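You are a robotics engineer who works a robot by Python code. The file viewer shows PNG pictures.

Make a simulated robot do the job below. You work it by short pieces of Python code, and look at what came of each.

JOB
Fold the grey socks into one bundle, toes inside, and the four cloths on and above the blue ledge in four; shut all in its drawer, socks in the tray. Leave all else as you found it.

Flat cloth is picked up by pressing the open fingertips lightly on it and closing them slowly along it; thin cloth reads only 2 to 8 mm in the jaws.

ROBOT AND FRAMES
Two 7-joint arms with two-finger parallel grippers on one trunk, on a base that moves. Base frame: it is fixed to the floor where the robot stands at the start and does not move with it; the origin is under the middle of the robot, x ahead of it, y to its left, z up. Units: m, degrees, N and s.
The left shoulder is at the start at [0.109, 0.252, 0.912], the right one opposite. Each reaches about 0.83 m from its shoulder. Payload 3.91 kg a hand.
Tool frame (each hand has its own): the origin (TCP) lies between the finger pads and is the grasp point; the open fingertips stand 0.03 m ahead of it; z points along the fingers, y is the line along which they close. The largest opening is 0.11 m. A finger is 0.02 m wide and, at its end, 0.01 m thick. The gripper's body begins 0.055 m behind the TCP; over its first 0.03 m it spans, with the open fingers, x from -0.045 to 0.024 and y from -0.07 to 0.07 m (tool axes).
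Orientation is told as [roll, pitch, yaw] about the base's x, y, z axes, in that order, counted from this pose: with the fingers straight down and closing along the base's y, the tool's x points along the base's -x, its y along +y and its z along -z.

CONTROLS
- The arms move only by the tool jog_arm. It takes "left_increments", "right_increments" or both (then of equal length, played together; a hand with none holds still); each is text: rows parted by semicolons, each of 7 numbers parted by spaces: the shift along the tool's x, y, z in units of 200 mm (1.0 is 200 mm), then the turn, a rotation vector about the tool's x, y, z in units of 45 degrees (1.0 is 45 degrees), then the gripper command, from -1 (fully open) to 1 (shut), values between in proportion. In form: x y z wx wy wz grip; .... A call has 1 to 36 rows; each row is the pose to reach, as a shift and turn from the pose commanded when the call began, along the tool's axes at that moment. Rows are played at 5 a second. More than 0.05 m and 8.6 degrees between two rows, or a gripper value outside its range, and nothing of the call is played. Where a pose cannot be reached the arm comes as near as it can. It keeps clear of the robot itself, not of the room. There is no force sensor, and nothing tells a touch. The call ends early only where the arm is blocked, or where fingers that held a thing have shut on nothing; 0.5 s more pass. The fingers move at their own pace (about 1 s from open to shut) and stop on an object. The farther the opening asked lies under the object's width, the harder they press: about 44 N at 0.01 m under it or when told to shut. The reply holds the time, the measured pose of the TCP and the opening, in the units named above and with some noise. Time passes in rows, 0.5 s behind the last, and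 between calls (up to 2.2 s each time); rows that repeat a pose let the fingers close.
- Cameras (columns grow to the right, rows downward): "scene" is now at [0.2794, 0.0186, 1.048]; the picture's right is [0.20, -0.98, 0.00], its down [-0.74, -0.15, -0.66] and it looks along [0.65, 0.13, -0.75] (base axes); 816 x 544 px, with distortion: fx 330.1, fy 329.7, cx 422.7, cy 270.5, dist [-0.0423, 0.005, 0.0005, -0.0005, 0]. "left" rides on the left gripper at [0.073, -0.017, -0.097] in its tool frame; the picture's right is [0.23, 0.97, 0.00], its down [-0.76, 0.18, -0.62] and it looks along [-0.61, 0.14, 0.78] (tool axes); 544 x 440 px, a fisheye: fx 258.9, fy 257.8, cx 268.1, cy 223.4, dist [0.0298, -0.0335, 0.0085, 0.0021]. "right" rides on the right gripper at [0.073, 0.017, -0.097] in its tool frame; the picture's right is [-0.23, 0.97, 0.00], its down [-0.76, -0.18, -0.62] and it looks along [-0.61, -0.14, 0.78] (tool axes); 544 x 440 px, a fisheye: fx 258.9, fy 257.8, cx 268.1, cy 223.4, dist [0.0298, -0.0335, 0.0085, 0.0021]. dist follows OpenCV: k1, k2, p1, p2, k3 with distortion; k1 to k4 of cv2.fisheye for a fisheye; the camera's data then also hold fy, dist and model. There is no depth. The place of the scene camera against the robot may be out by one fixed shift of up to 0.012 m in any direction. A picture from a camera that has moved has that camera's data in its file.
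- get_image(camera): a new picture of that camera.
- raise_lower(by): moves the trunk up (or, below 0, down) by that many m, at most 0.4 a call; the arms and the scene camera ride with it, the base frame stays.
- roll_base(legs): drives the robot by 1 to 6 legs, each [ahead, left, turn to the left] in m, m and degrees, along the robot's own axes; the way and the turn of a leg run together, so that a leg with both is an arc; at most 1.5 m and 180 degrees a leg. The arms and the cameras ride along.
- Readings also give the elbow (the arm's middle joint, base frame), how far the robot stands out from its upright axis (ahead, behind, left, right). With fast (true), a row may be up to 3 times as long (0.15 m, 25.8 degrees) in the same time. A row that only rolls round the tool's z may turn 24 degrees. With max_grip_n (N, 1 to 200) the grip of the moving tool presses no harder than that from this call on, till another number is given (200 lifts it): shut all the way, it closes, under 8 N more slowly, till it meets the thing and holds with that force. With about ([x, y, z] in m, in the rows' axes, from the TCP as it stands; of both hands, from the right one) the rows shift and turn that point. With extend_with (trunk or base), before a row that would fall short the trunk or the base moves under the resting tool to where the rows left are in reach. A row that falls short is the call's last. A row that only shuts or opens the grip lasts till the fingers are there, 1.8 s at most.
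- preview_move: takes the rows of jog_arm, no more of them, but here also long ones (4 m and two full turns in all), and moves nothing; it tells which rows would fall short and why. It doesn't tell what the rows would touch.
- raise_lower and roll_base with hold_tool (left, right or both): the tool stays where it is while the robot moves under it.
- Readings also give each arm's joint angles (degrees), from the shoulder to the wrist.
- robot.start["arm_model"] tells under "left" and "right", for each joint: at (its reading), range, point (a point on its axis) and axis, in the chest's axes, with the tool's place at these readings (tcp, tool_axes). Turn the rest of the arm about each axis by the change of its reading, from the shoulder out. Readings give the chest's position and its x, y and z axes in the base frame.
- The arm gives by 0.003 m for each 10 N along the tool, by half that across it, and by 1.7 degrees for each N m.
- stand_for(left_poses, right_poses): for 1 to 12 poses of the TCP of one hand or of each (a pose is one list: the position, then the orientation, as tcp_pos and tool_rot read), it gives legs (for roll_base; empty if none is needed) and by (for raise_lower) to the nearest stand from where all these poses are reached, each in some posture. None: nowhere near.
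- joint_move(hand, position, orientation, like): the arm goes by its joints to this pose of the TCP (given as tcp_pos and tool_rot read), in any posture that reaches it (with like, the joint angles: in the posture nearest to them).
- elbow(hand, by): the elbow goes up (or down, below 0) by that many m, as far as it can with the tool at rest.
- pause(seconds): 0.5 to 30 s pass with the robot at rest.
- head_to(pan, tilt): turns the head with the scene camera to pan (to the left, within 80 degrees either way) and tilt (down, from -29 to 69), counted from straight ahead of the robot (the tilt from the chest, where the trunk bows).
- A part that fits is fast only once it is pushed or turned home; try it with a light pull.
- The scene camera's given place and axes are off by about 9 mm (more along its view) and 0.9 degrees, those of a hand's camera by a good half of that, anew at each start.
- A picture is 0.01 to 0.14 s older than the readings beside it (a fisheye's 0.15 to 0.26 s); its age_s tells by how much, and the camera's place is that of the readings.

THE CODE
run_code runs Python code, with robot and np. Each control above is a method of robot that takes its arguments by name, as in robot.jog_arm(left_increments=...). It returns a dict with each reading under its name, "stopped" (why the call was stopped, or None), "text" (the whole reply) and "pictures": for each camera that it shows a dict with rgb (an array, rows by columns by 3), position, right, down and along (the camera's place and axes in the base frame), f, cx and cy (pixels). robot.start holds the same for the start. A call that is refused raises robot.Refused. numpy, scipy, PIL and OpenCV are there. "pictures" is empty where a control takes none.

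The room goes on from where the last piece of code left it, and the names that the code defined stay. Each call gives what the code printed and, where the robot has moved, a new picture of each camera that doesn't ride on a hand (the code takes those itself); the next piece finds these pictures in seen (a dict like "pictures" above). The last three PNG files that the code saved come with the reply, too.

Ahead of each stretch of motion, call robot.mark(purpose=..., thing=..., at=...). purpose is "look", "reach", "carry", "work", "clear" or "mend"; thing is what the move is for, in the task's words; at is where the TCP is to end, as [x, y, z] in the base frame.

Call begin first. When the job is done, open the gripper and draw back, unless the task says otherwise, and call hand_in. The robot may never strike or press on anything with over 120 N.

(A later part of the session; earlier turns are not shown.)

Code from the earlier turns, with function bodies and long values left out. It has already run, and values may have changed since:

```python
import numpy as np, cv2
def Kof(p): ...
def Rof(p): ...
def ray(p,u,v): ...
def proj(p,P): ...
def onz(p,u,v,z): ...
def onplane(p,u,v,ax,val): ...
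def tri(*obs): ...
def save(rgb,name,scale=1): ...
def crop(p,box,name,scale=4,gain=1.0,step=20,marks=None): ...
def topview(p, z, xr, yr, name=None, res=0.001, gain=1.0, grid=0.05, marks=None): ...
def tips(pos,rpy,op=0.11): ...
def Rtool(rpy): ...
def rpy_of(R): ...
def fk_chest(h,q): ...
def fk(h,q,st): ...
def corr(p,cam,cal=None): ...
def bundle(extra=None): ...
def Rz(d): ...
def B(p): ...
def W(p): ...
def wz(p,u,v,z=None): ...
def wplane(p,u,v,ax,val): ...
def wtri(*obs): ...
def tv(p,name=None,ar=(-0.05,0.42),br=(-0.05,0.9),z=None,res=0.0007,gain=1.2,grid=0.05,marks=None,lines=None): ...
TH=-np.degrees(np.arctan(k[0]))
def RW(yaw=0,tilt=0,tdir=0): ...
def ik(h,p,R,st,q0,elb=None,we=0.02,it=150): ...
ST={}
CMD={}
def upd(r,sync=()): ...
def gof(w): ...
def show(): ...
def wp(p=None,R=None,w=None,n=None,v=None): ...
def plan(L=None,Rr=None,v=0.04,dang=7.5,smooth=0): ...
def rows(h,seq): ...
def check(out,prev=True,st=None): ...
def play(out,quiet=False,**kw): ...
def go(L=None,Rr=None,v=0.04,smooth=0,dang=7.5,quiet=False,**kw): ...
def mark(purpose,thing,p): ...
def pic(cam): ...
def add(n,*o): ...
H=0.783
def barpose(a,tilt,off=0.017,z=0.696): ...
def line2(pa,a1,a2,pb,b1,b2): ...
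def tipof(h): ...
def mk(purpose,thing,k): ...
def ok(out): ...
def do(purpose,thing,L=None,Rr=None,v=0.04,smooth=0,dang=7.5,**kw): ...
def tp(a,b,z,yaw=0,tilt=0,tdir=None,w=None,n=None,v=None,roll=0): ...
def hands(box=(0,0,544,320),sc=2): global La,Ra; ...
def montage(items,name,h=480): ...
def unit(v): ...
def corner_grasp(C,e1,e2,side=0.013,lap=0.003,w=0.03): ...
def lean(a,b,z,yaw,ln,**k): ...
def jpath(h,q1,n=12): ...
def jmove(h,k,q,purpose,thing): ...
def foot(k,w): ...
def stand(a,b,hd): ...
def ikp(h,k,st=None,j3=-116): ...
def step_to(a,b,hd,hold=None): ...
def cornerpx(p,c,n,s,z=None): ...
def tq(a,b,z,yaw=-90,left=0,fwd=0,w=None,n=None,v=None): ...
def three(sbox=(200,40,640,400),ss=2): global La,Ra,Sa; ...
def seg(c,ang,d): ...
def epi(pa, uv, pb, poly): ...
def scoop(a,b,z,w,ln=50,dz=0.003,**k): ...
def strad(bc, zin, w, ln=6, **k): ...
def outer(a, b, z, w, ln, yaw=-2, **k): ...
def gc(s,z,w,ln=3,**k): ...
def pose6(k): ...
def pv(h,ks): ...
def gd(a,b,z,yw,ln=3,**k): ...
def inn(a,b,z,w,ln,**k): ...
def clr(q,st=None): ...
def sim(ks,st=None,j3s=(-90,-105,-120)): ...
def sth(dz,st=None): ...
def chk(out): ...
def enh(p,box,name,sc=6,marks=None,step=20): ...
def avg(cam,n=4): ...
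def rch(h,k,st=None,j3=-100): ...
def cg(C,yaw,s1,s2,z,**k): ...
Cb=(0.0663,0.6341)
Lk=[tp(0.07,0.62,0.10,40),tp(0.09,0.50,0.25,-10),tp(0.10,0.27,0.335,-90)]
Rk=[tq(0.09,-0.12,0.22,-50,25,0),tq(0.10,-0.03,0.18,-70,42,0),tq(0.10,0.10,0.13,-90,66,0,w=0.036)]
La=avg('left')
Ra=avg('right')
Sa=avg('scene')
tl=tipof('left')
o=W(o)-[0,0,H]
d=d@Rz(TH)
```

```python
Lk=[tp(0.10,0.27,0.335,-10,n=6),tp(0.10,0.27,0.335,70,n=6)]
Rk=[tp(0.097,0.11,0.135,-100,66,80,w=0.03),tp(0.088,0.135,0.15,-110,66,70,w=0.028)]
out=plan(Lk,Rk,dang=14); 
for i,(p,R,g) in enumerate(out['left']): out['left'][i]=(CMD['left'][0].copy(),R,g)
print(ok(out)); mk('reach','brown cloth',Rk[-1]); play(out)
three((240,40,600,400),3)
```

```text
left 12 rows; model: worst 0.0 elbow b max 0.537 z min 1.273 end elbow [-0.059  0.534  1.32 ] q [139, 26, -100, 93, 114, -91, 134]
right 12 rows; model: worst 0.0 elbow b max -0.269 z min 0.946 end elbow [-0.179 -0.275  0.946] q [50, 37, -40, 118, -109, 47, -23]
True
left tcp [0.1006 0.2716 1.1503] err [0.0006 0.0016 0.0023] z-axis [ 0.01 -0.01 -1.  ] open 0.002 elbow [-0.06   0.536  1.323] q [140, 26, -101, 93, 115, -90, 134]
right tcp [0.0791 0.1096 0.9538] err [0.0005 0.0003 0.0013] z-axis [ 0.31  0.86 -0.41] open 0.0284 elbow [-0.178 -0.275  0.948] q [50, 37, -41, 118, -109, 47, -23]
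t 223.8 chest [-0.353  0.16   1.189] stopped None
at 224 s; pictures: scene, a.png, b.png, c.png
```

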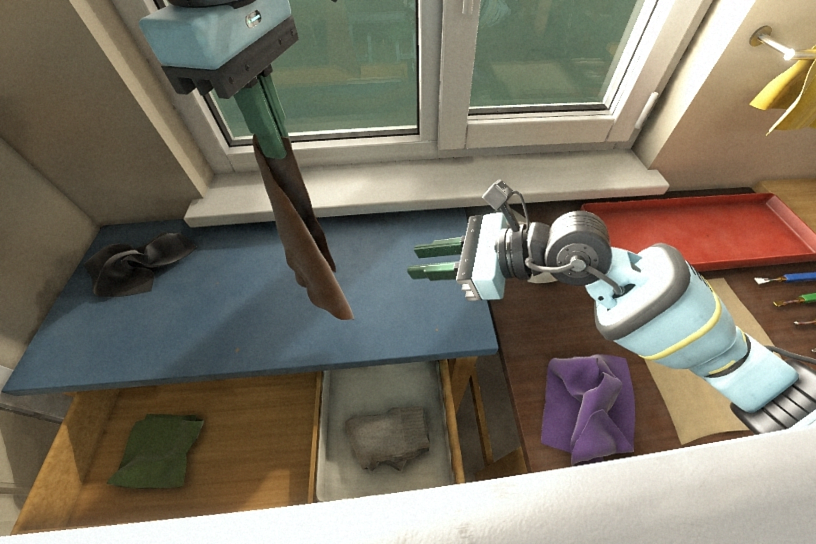

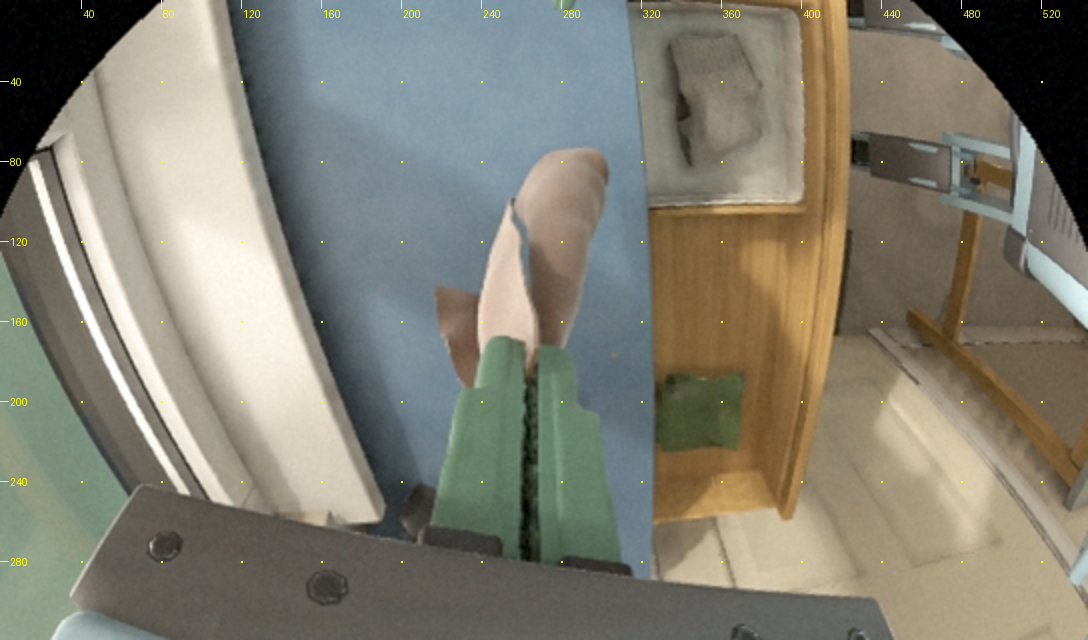

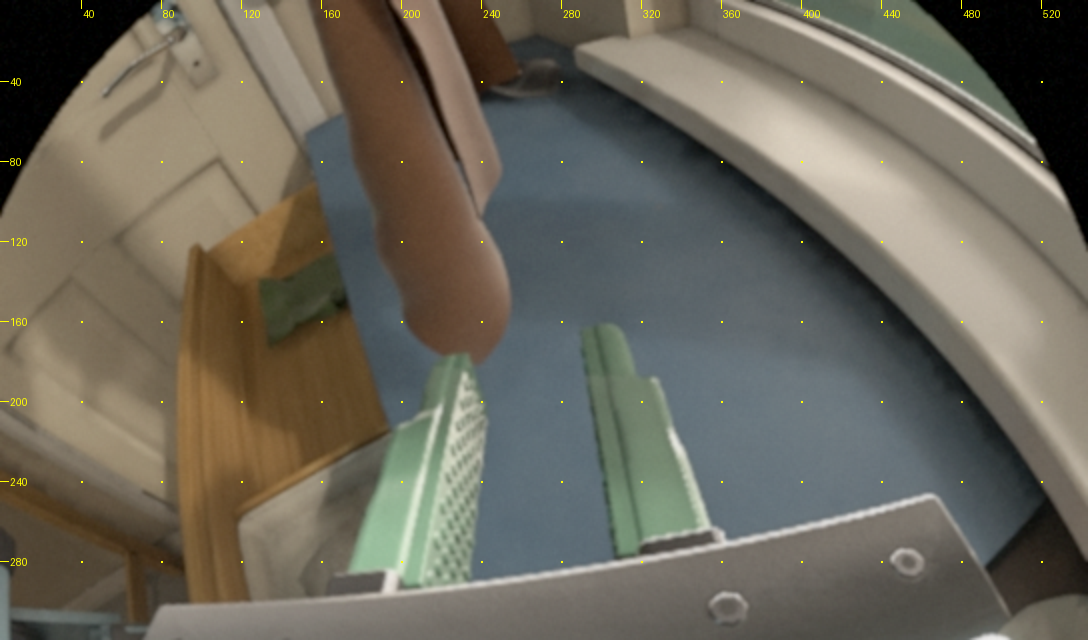

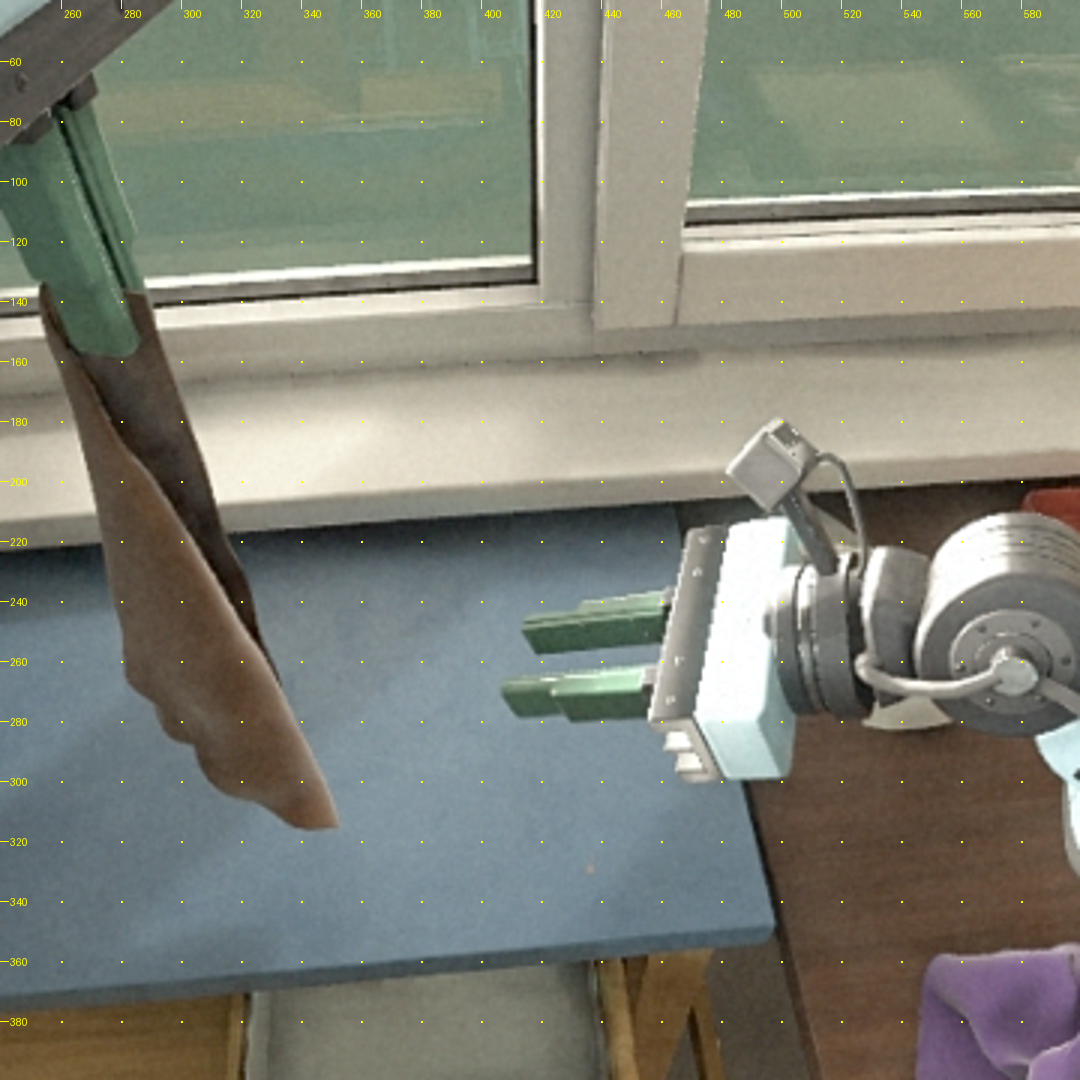

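```python
La=avg('left',2); Ra=avg('right',2); Sa=avg('scene',2)
enh(La,(195,60,325,200),'a.png',8); enh(Ra,(140,0,340,200),'b.png',5); enh(Sa,(235,120,390,330),'c.png',5)
```

```text
at 226 s; pictures: a.png, b.png, c.png
```

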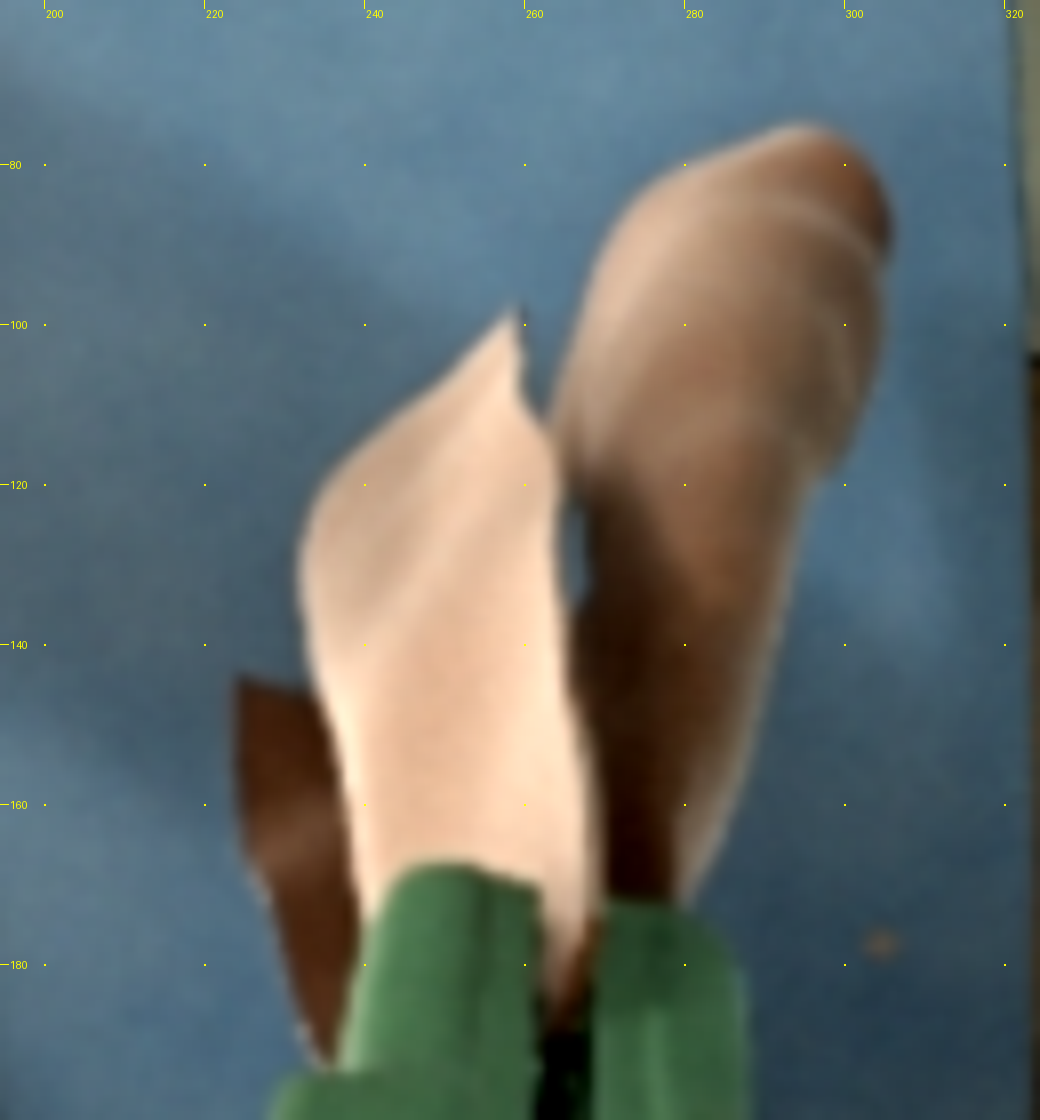

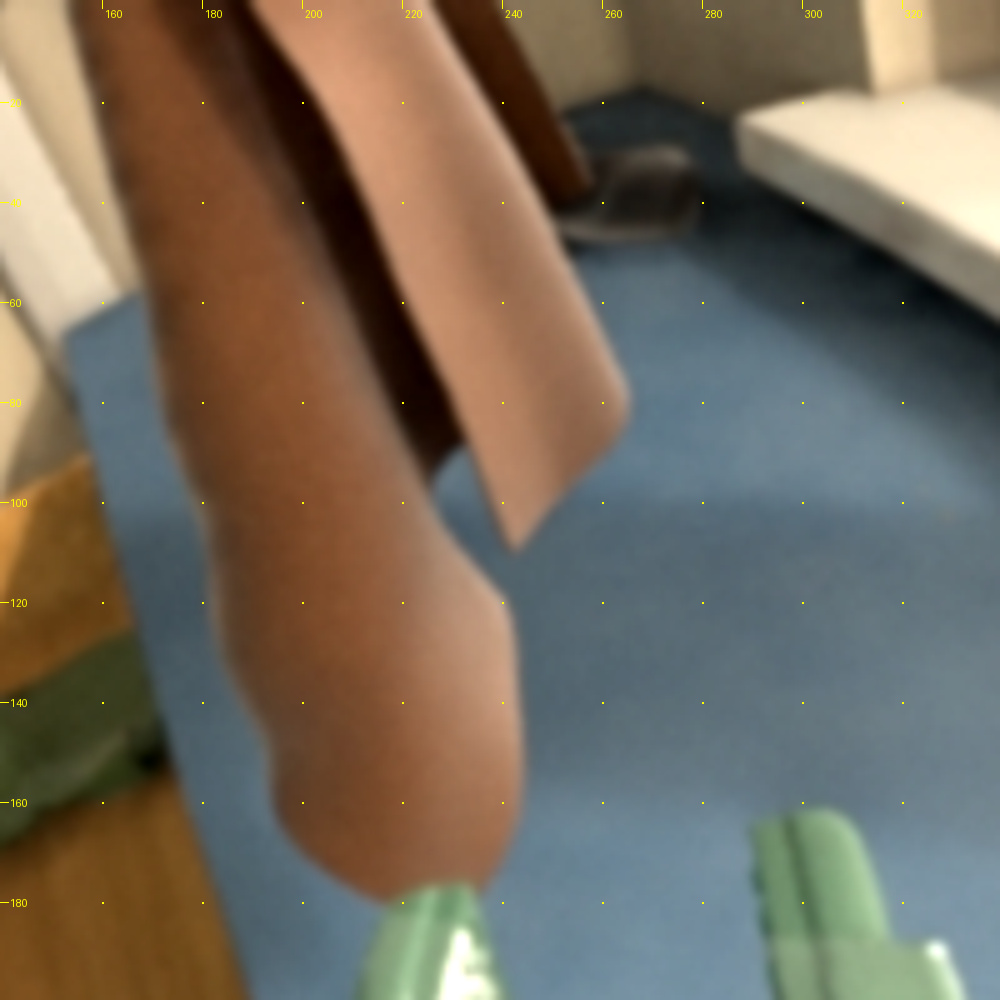

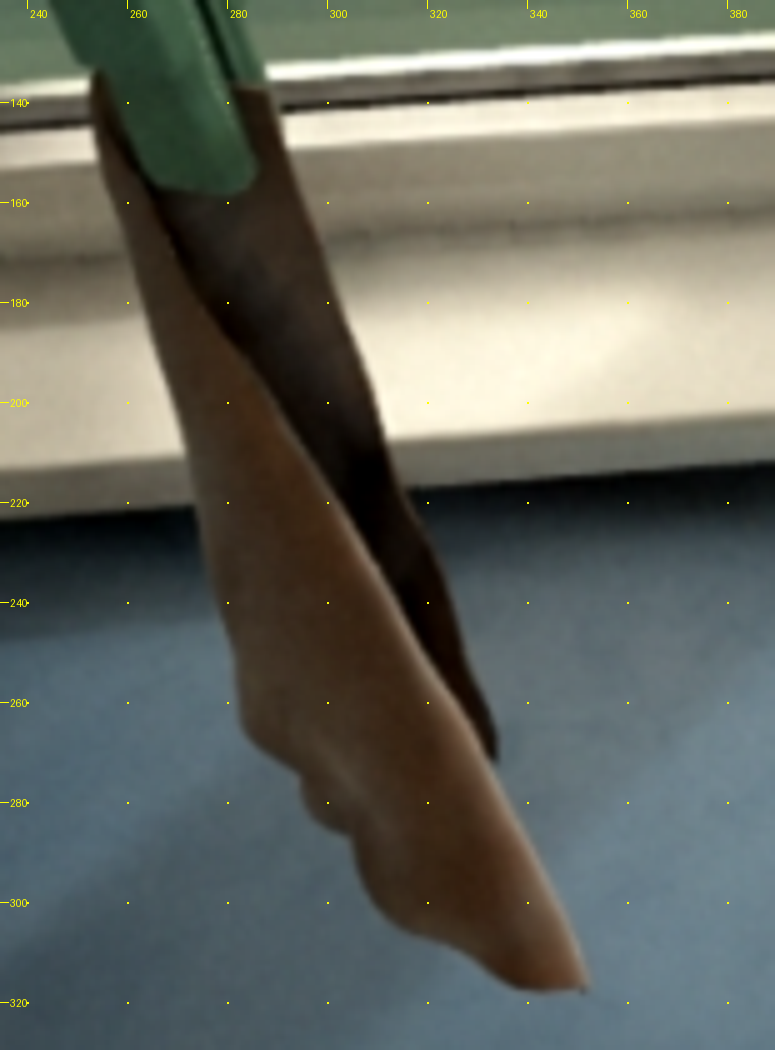

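```python
tl=tipof('left')
for nm,obs in (('N',((La,259,98),(Ra,242.5,109),(Sa,333.5,272))),('Nfold',((La,232,128),(Ra,265,82))),('F',((La,224,144),(Ra,257.5,37))),('low',((La,296,75),(Ra,225,180),(Sa,350,317)))):
    X,e=wtri(*obs); print(nm,X-[0,0,H],e,'rel',X-[0,0,H]-tl,np.linalg.norm(X-[0,0,H]-tl))
print(epi(Ra,(225,60),Sa,[(310,205),(320,228),(333,265)]))
```

```text
N [0.1106 0.2645 0.1147] [0.0015 0.0031 0.0032] rel [ 0.0099 -0.0069 -0.2226] 0.2228981946769061
Nfold [0.1538 0.304  0.1109] [0.0009 0.0009] rel [ 0.0531  0.0326 -0.2264] 0.23478446180603627
F [0.1582 0.3062 0.1666] [0.0021 0.0021] rel [ 0.0575  0.0348 -0.1707] 0.18342006298378133
low [0.0587 0.2461 0.0531] [0.0048 0.0055 0.001 ] rel [-0.042  -0.0253 -0.2842] 0.2883765579550122
(array([0.1125, 0.2602, 0.9588]), np.float64(0.0003))
at 226 s; pictures: none, as the robot has not moved
```

```python
Lk=[tp(0.10,0.27,0.335,0,n=9)]
Rk=[tq(0.145,0.145,0.175,-90,66,0,w=0.034)]
do('reach','brown cloth',Lk,Rk,dang=8)
```

```text
left 9 rows; model: worst 0.0 elbow b max 0.537 z min 1.297 end elbow [-0.05   0.537  1.297] q [134, 26, -93, 93, 110, -96, 66]
right 9 rows; model: worst 0.0 elbow b max -0.226 z min 0.951 end elbow [-0.103 -0.226  0.977] q [65, 28, -41, 90, -80, 65, -56]
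left tcp [0.101  0.2713 1.1504] err [0.001  0.0013 0.0024] z-axis [ 0. -0. -1.] open 0.002 elbow [-0.05   0.537  1.297] q [134, 26, -93, 92, 110, -96, 66]
right tcp [0.1452 0.1177 0.9717] err [0.0002 0.0001 0.0015] z-axis [-0.    0.91 -0.4 ] open 0.0347 elbow [-0.102 -0.224  0.976] q [66, 28, -41, 90, -80, 65, -56]
t 228.3 chest [-0.352  0.16   1.189] stopped None
tips {'left': array([0.1011, 0.2712, 0.3374]), 'right': array([0.1451, 0.1452, 0.1693])}
at 228 s; pictures: scene
```

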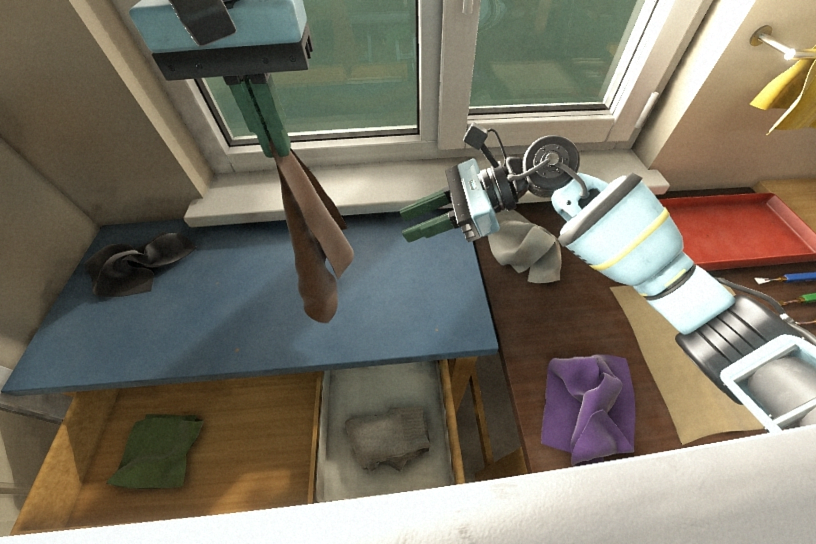

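```python
La=avg('left',2); Ra=avg('right',2); Sa=avg('scene',2)
enh(La,(195,60,325,200),'a.png',8); enh(Ra,(140,0,380,220),'b.png',5); enh(Sa,(235,120,440,330),'c.png',5)
```

```text
at 229 s; pictures: a.png, b.png, c.png
```

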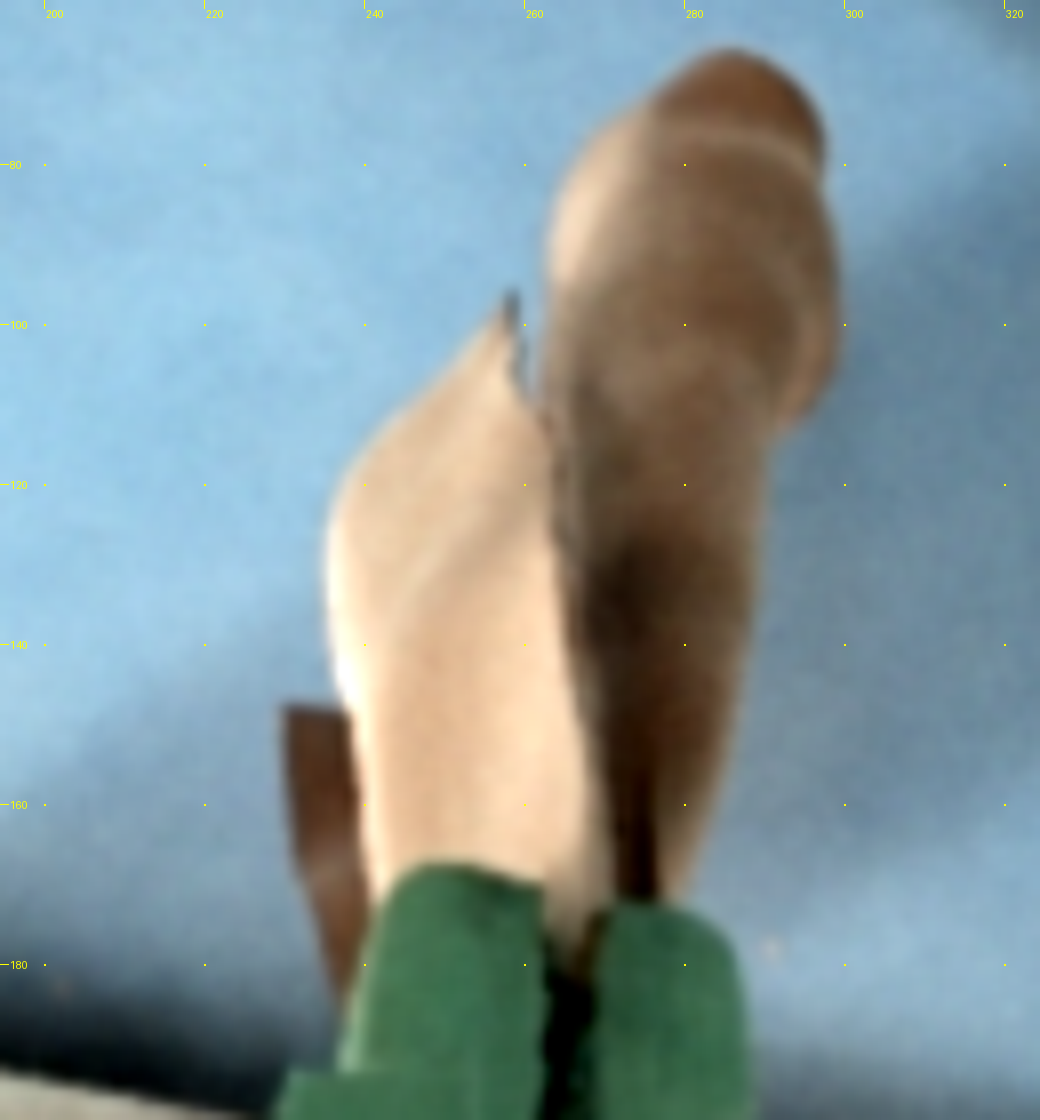

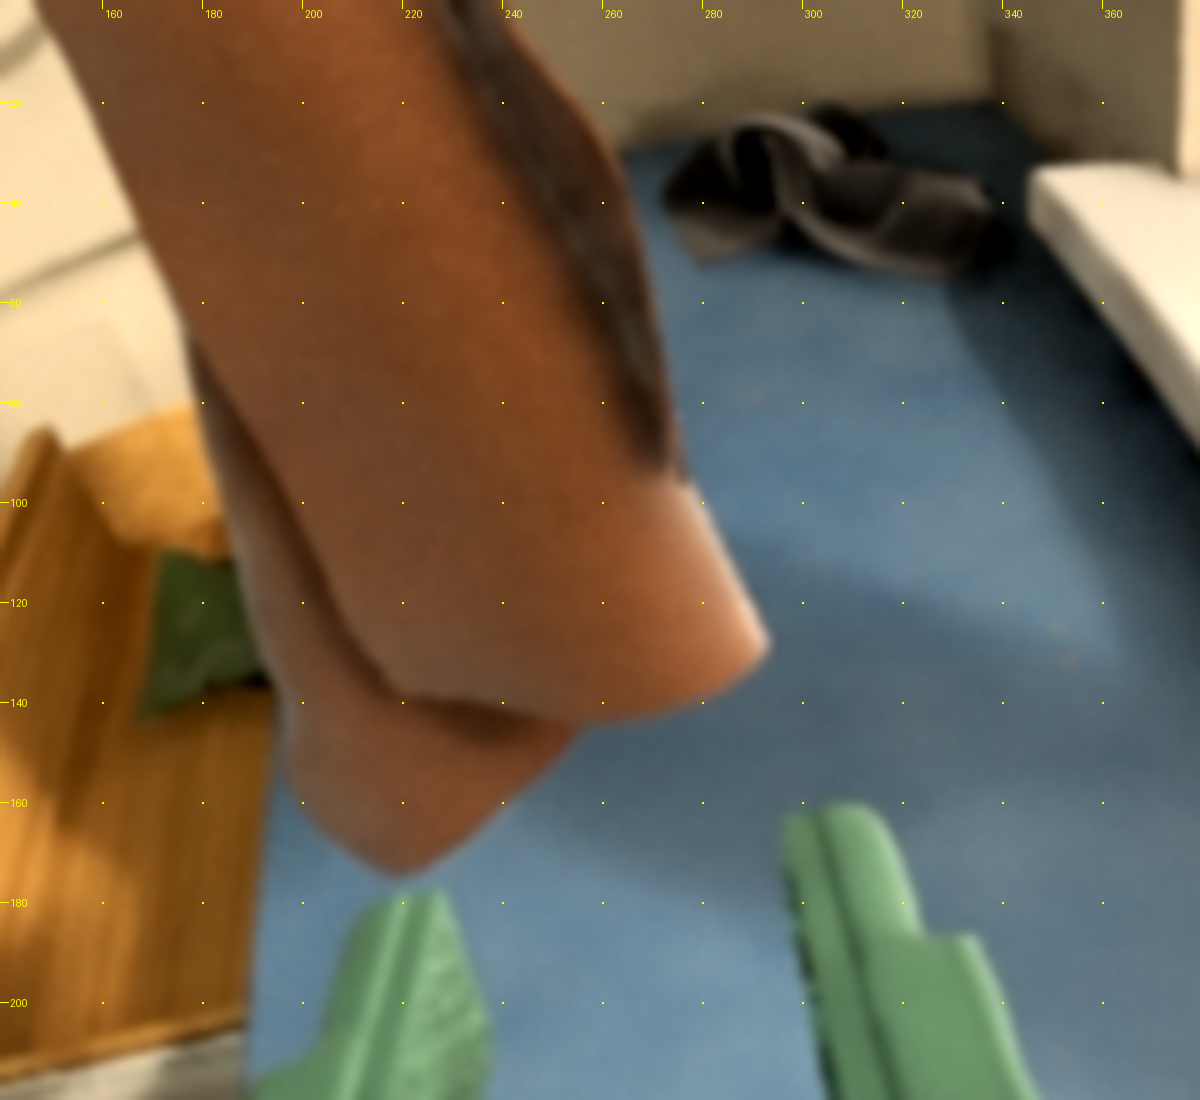

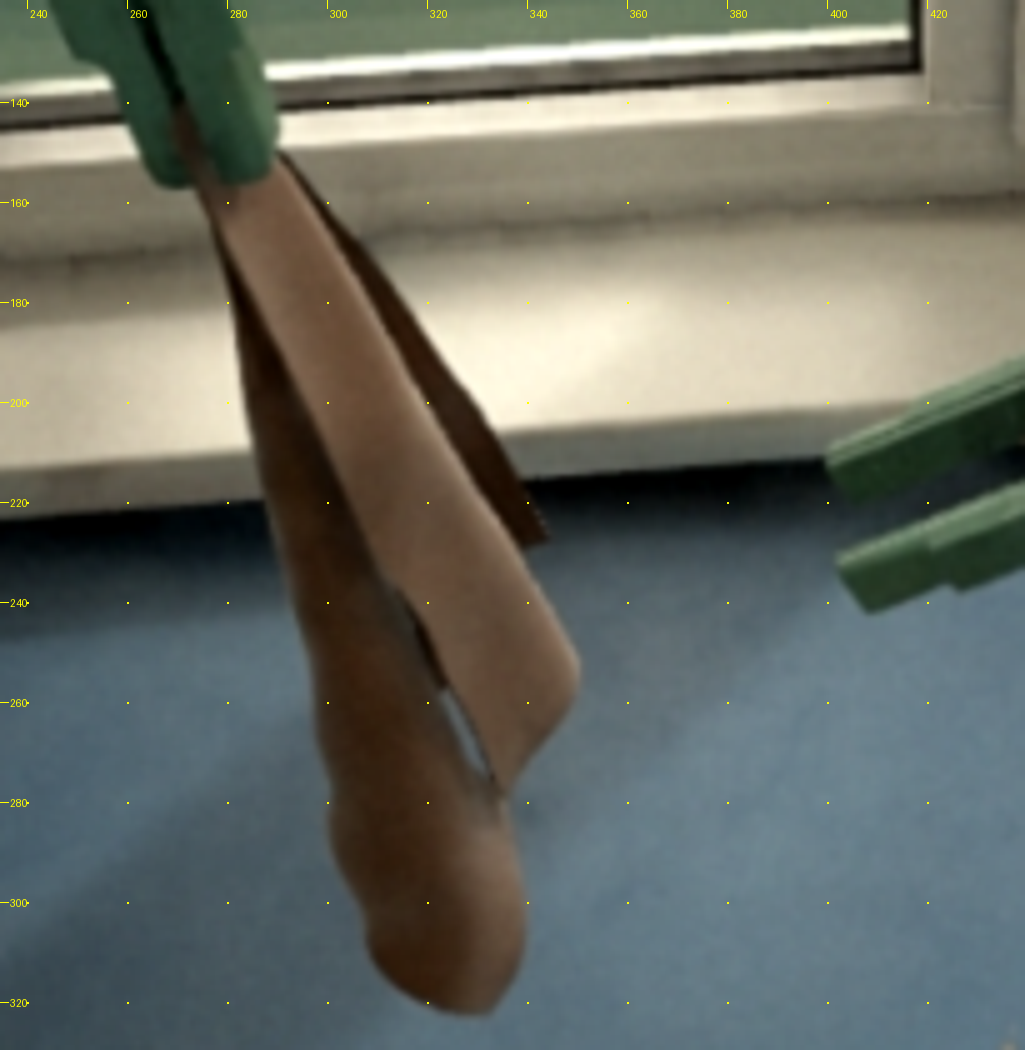

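```python
tl=tipof('left')
for nm,obs in (('F',((La,229.5,147.5),(Ra,277,96.5),(Sa,344.3,228))),('F2',((La,229.5,147.5),(Sa,344.3,228))),('F3',((Ra,277,96.5),(Sa,344.3,228))),('Nfold',((Ra,293,128),(Sa,349,250))),('N',((La,258.5,96),(Ra,216,138),(Sa,334.5,278)))):
    X,e=wtri(*obs); print(nm,X-[0,0,H],e,'rel',X-[0,0,H]-tl,np.linalg.norm(X-[0,0,H]-tl))
for uv in ((271,70),(266,45),(255,20)): X,e=epi(Ra,uv,Sa,[(344,228),(330,200),(310,173),(292,151)]); print('F edge',X-[0,0,H],e)
for uv in ((278,97),(262,70),(245,35)): X,e=epi(Ra,uv,Sa,[(350,252),(335,224),(320,200),(292,155)]); print('N pleat',X-[0,0,H],e)
```

```text
F [0.1585 0.2394 0.1627] [0.0004 0.0028 0.0027] rel [ 0.0574 -0.0318 -0.1747] 0.18660552939715966
F2 [0.1608 0.2391 0.1568] [0.0003 0.0003] rel [ 0.0597 -0.0321 -0.1806] 0.192889259720223
F3 [0.1586 0.2392 0.1629] [0.0027 0.0027] rel [ 0.0575 -0.032  -0.1745] 0.18648334096135338
Nfold [0.1629 0.2451 0.1125] [0.0095 0.0095] rel [ 0.0618 -0.0261 -0.2249] 0.23468025311490626
N [0.0932 0.2594 0.1196] [0.0026 0.0017 0.0012] rel [-0.0079 -0.0118 -0.2178] 0.21824779991943116
F edge [0.1604 0.2438 0.1886] 0.0002
F edge [0.1613 0.2471 0.2092] 0.0003
F edge [0.1582 0.2508 0.2296] 0.0003
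N pleat [0.1607 0.2496 0.1573] 0.0003
N pleat [0.1535 0.2516 0.186 ] 0.0001
N pleat [0.1482 0.2558 0.2177] 0.0001
at 229 s; pictures: none, as the robot has not moved
```

```python
Rk=[tq(0.166,0.215,0.188,-90,60,0,w=0.026),tq(0.166,0.240,0.176,-90,60,0,v=0.015),tq(0.164,0.262,0.167,-90,60,0,v=0.012)]
do('reach','brown cloth',None,Rk)
La=pic('left'); Ra=pic('right'); Sa=pic('scene')
enh(La,(170,60,325,200),'a.png',7); enh(Ra,(160,60,380,260),'b.png',5); enh(Sa,(265,140,440,330),'c.png',5)
```

```text
right 6 rows; model: worst 0.0 elbow b max -0.136 z min 0.987 end elbow [-0.056 -0.136  0.996] q [75, 12, -51, 78, -92, 61, -48]
left tcp [0.1009 0.2715 1.15  ] err [0.0009 0.0015 0.002 ] z-axis [ 0. -0. -1.] open 0.002 elbow [-0.05   0.537  1.297] q [134, 26, -93, 92, 110, -96, 66]
right tcp [0.1644 0.2366 0.9658] err [0.0004 0.0006 0.0008] z-axis [ 0.    0.87 -0.5 ] open 0.0254 elbow [-0.055 -0.135  0.997] q [75, 12, -51, 78, -92, 61, -48]
t 230.9 chest [-0.352  0.16   1.189] stopped None
tips {'right': array([0.1645, 0.2626, 0.1609])}
at 231 s; pictures: scene, a.png, b.png, c.png
```

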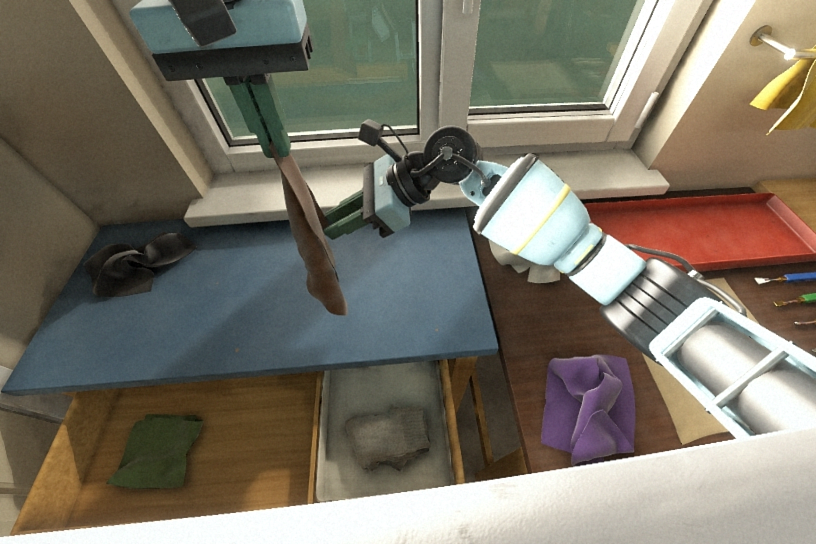

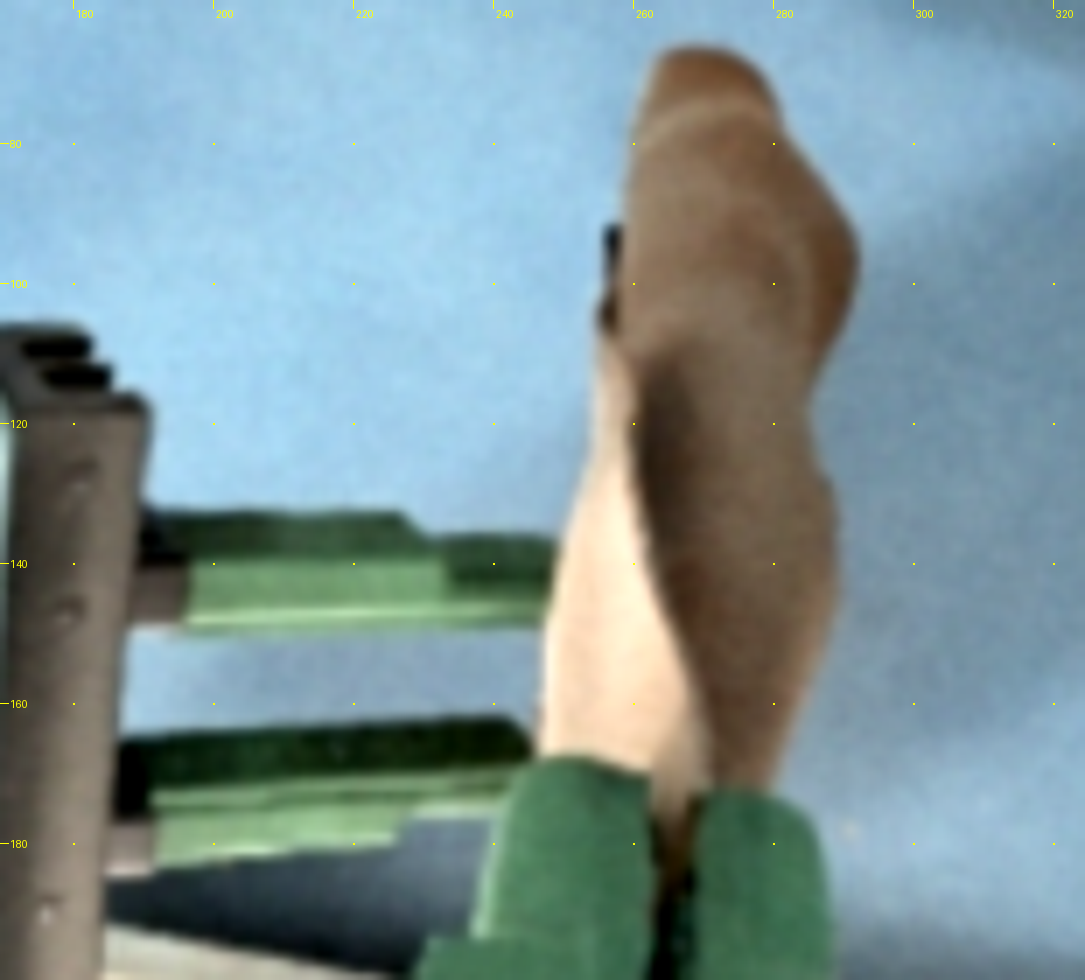

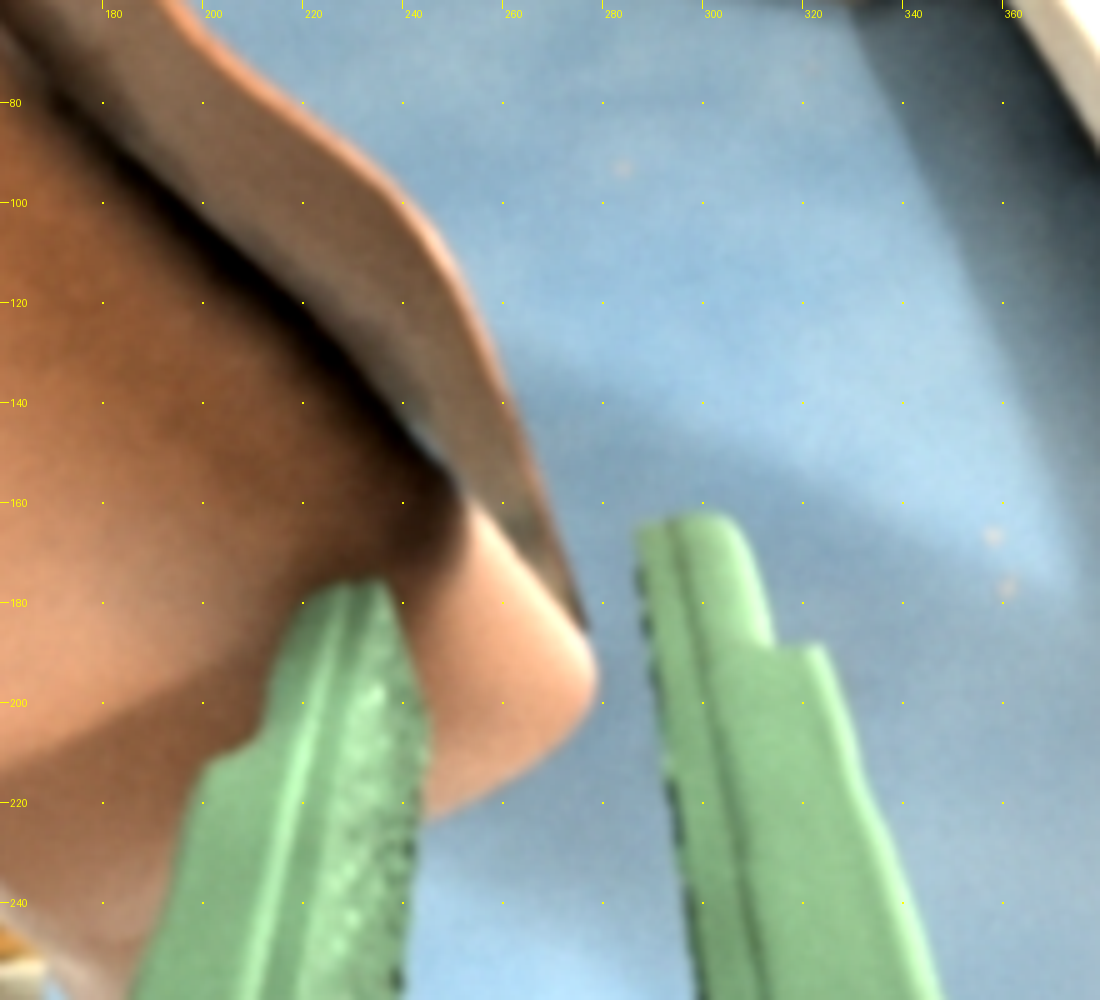

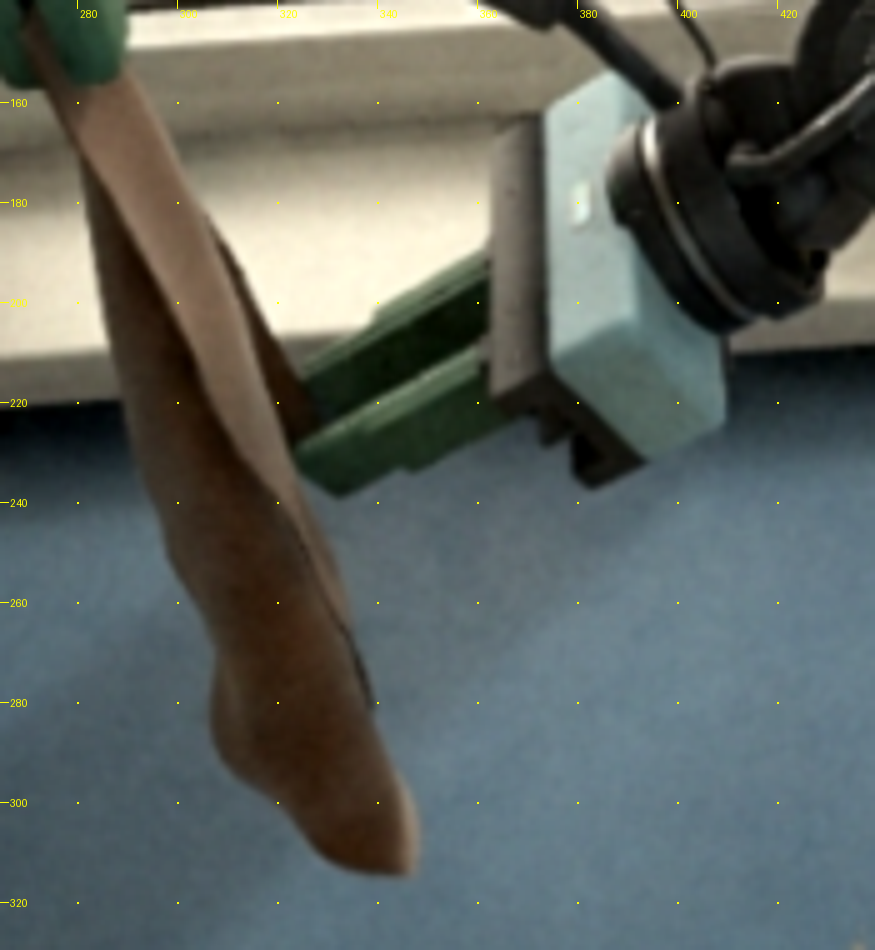

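```python
La=avg('left',2); Ra=avg('right',2); Sa=avg('scene',2)
enh(Ra,(180,100,340,240),'b.png',7); enh(Sa,(285,170,385,290),'c.png',9)
def tool(h,X): 
    R=Rtool(ST[h+'_tool_rot']); return (R.T@(B(X)-np.array(ST[h+'_tcp_pos']))).round(4)
X,e=wtri((Ra,278,186),(Sa,329,225)); print(X-[0,0,H],e,tool('right',X))
for uv in ((270,160),(258,130),(245,105)): X,e=epi(Ra,uv,Sa,[(329,225),(318,205),(306,182)]); print('F edge',X-[0,0,H],e,tool('right',X))
```

```text
[0.1702 0.2644 0.1577] [0.0012 0.0012] [-0.0078  0.0057  0.0366]
F edge [0.1703 0.2674 0.1815] 0.0003 [0.0143 0.0058 0.0273]
F edge [0.1695 0.2698 0.2031] 0.0002 [0.0342 0.005  0.0186]
F edge [0.1676 0.2711 0.218 ] 0.0001 [0.0477 0.003  0.0123]
at 233 s; pictures: b.png, c.png
```

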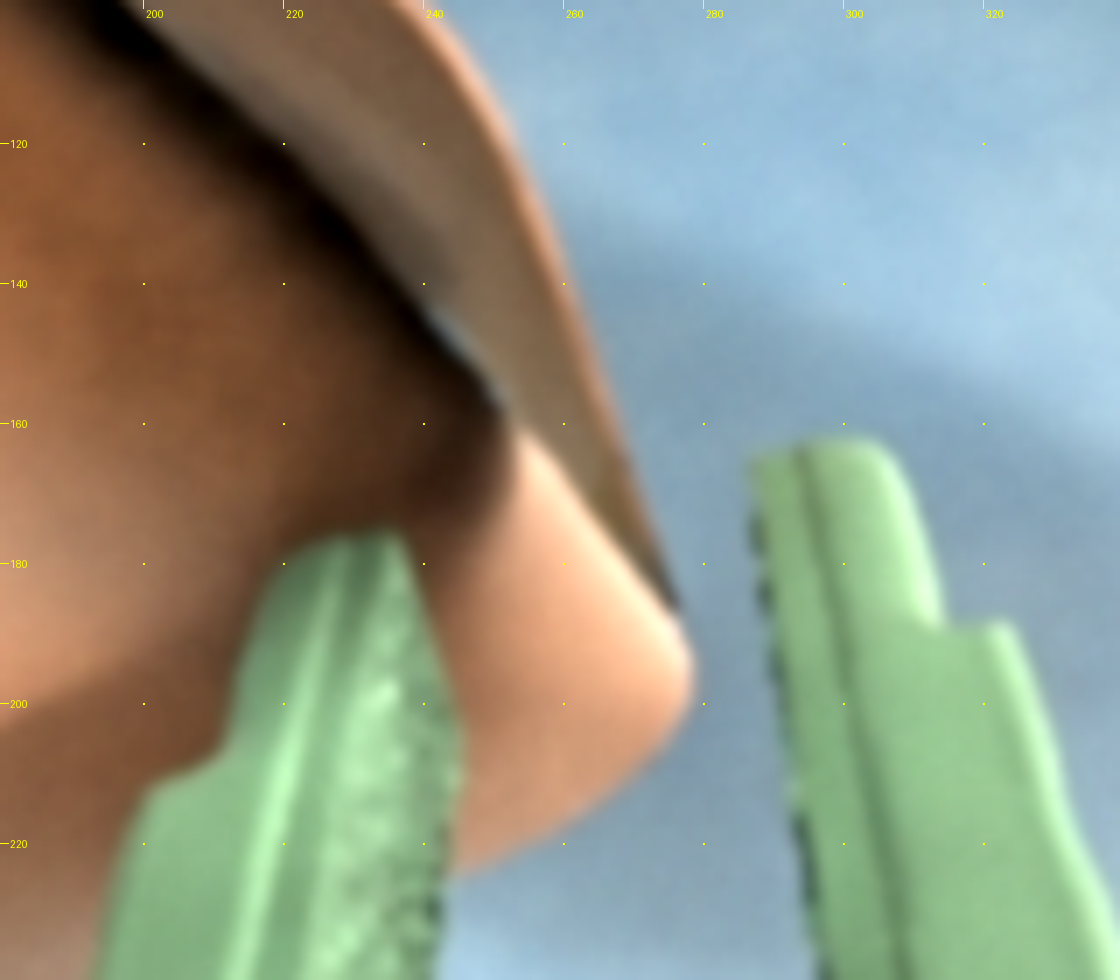

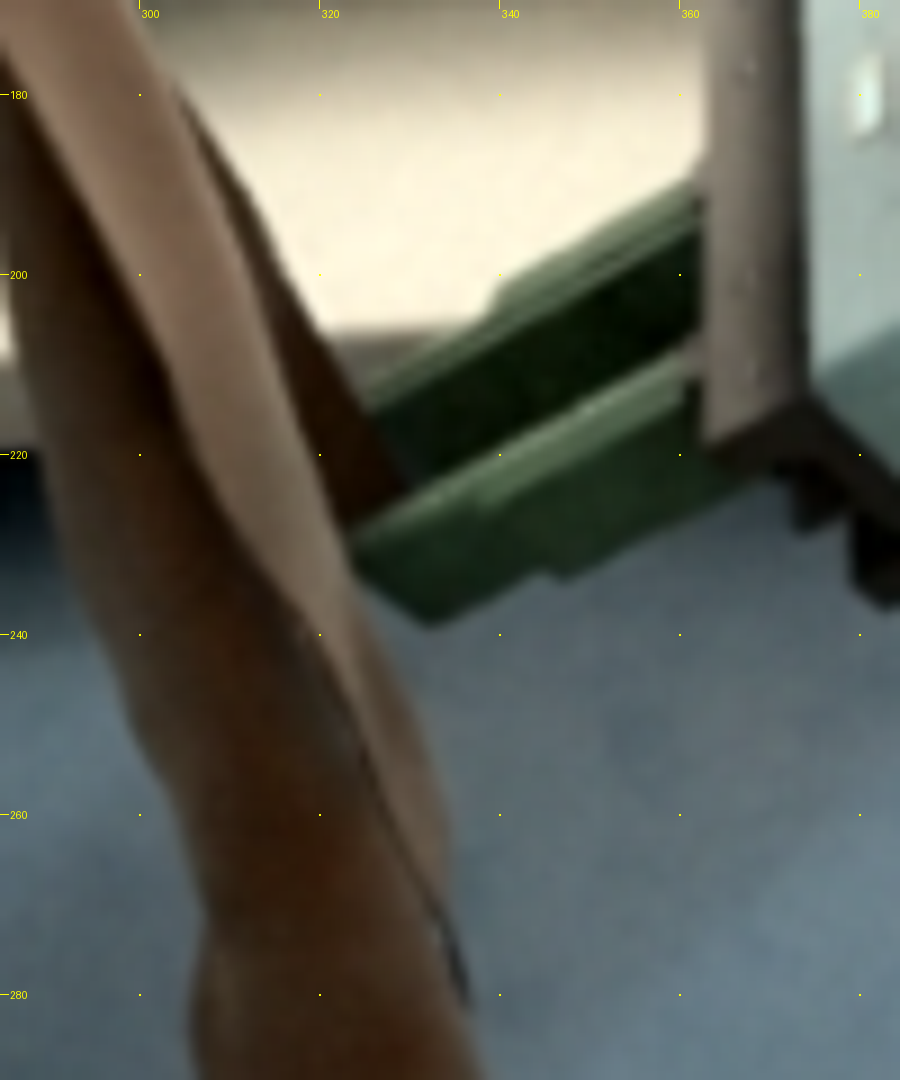

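```python
Rk=[tq(0.170,0.228,0.155,-90,63,0,v=0.03),tq(0.193,0.228,0.135,-90,68,0,v=0.03),tq(0.193,0.264,0.131,-90,68,0,v=0.025),tq(0.159,0.264,0.131,-90,68,0,v=0.012)]
do('mend','brown cloth',None,Rk,smooth=0)
```

```text
right 9 rows; model: worst 0.0 elbow b max -0.11 z min 0.963 end elbow [-0.08  -0.132  0.963] q [67, 11, -48, 75, -86, 57, -60]
left tcp [0.1007 0.2712 1.1501] err [0.0007 0.0012 0.0021] z-axis [ 0. -0. -1.] open 0.002 elbow [-0.05   0.537  1.297] q [134, 26, -93, 92, 110, -96, 66]
right tcp [0.1585 0.2357 0.9265] err [-0.0005 -0.0005  0.0013] z-axis [ 0.    0.93 -0.38] open 0.0254 elbow [-0.08  -0.134  0.964] q [68, 12, -48, 76, -86, 57, -59]
t 235.0 chest [-0.352  0.16   1.189] stopped None
tips {'right': array([0.1587, 0.2634, 0.1247])}
at 235 s; pictures: scene
```

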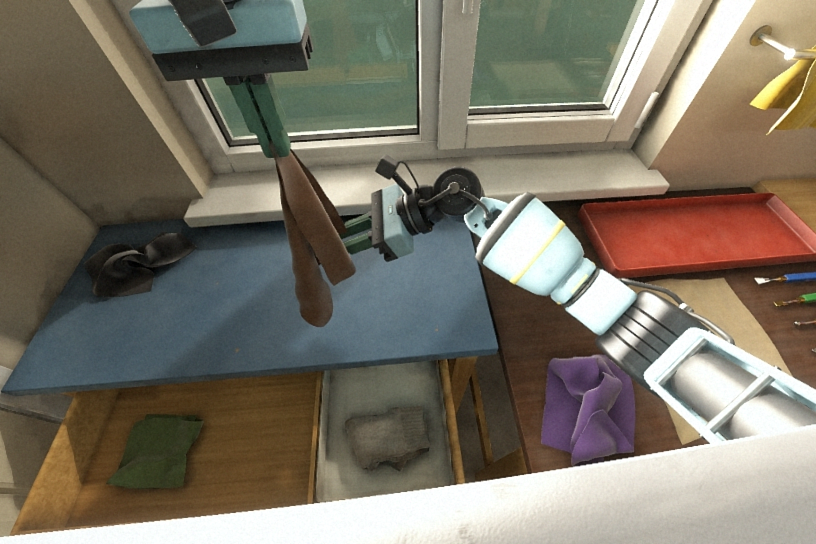

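```python
La=avg('left',2); Ra=avg('right',2); Sa=avg('scene',2)
enh(La,(170,60,325,200),'a.png',6); enh(Ra,(160,40,360,240),'b.png',5); enh(Sa,(285,170,405,310),'c.png',8)
```

```text
at 236 s; pictures: a.png, b.png, c.png
```

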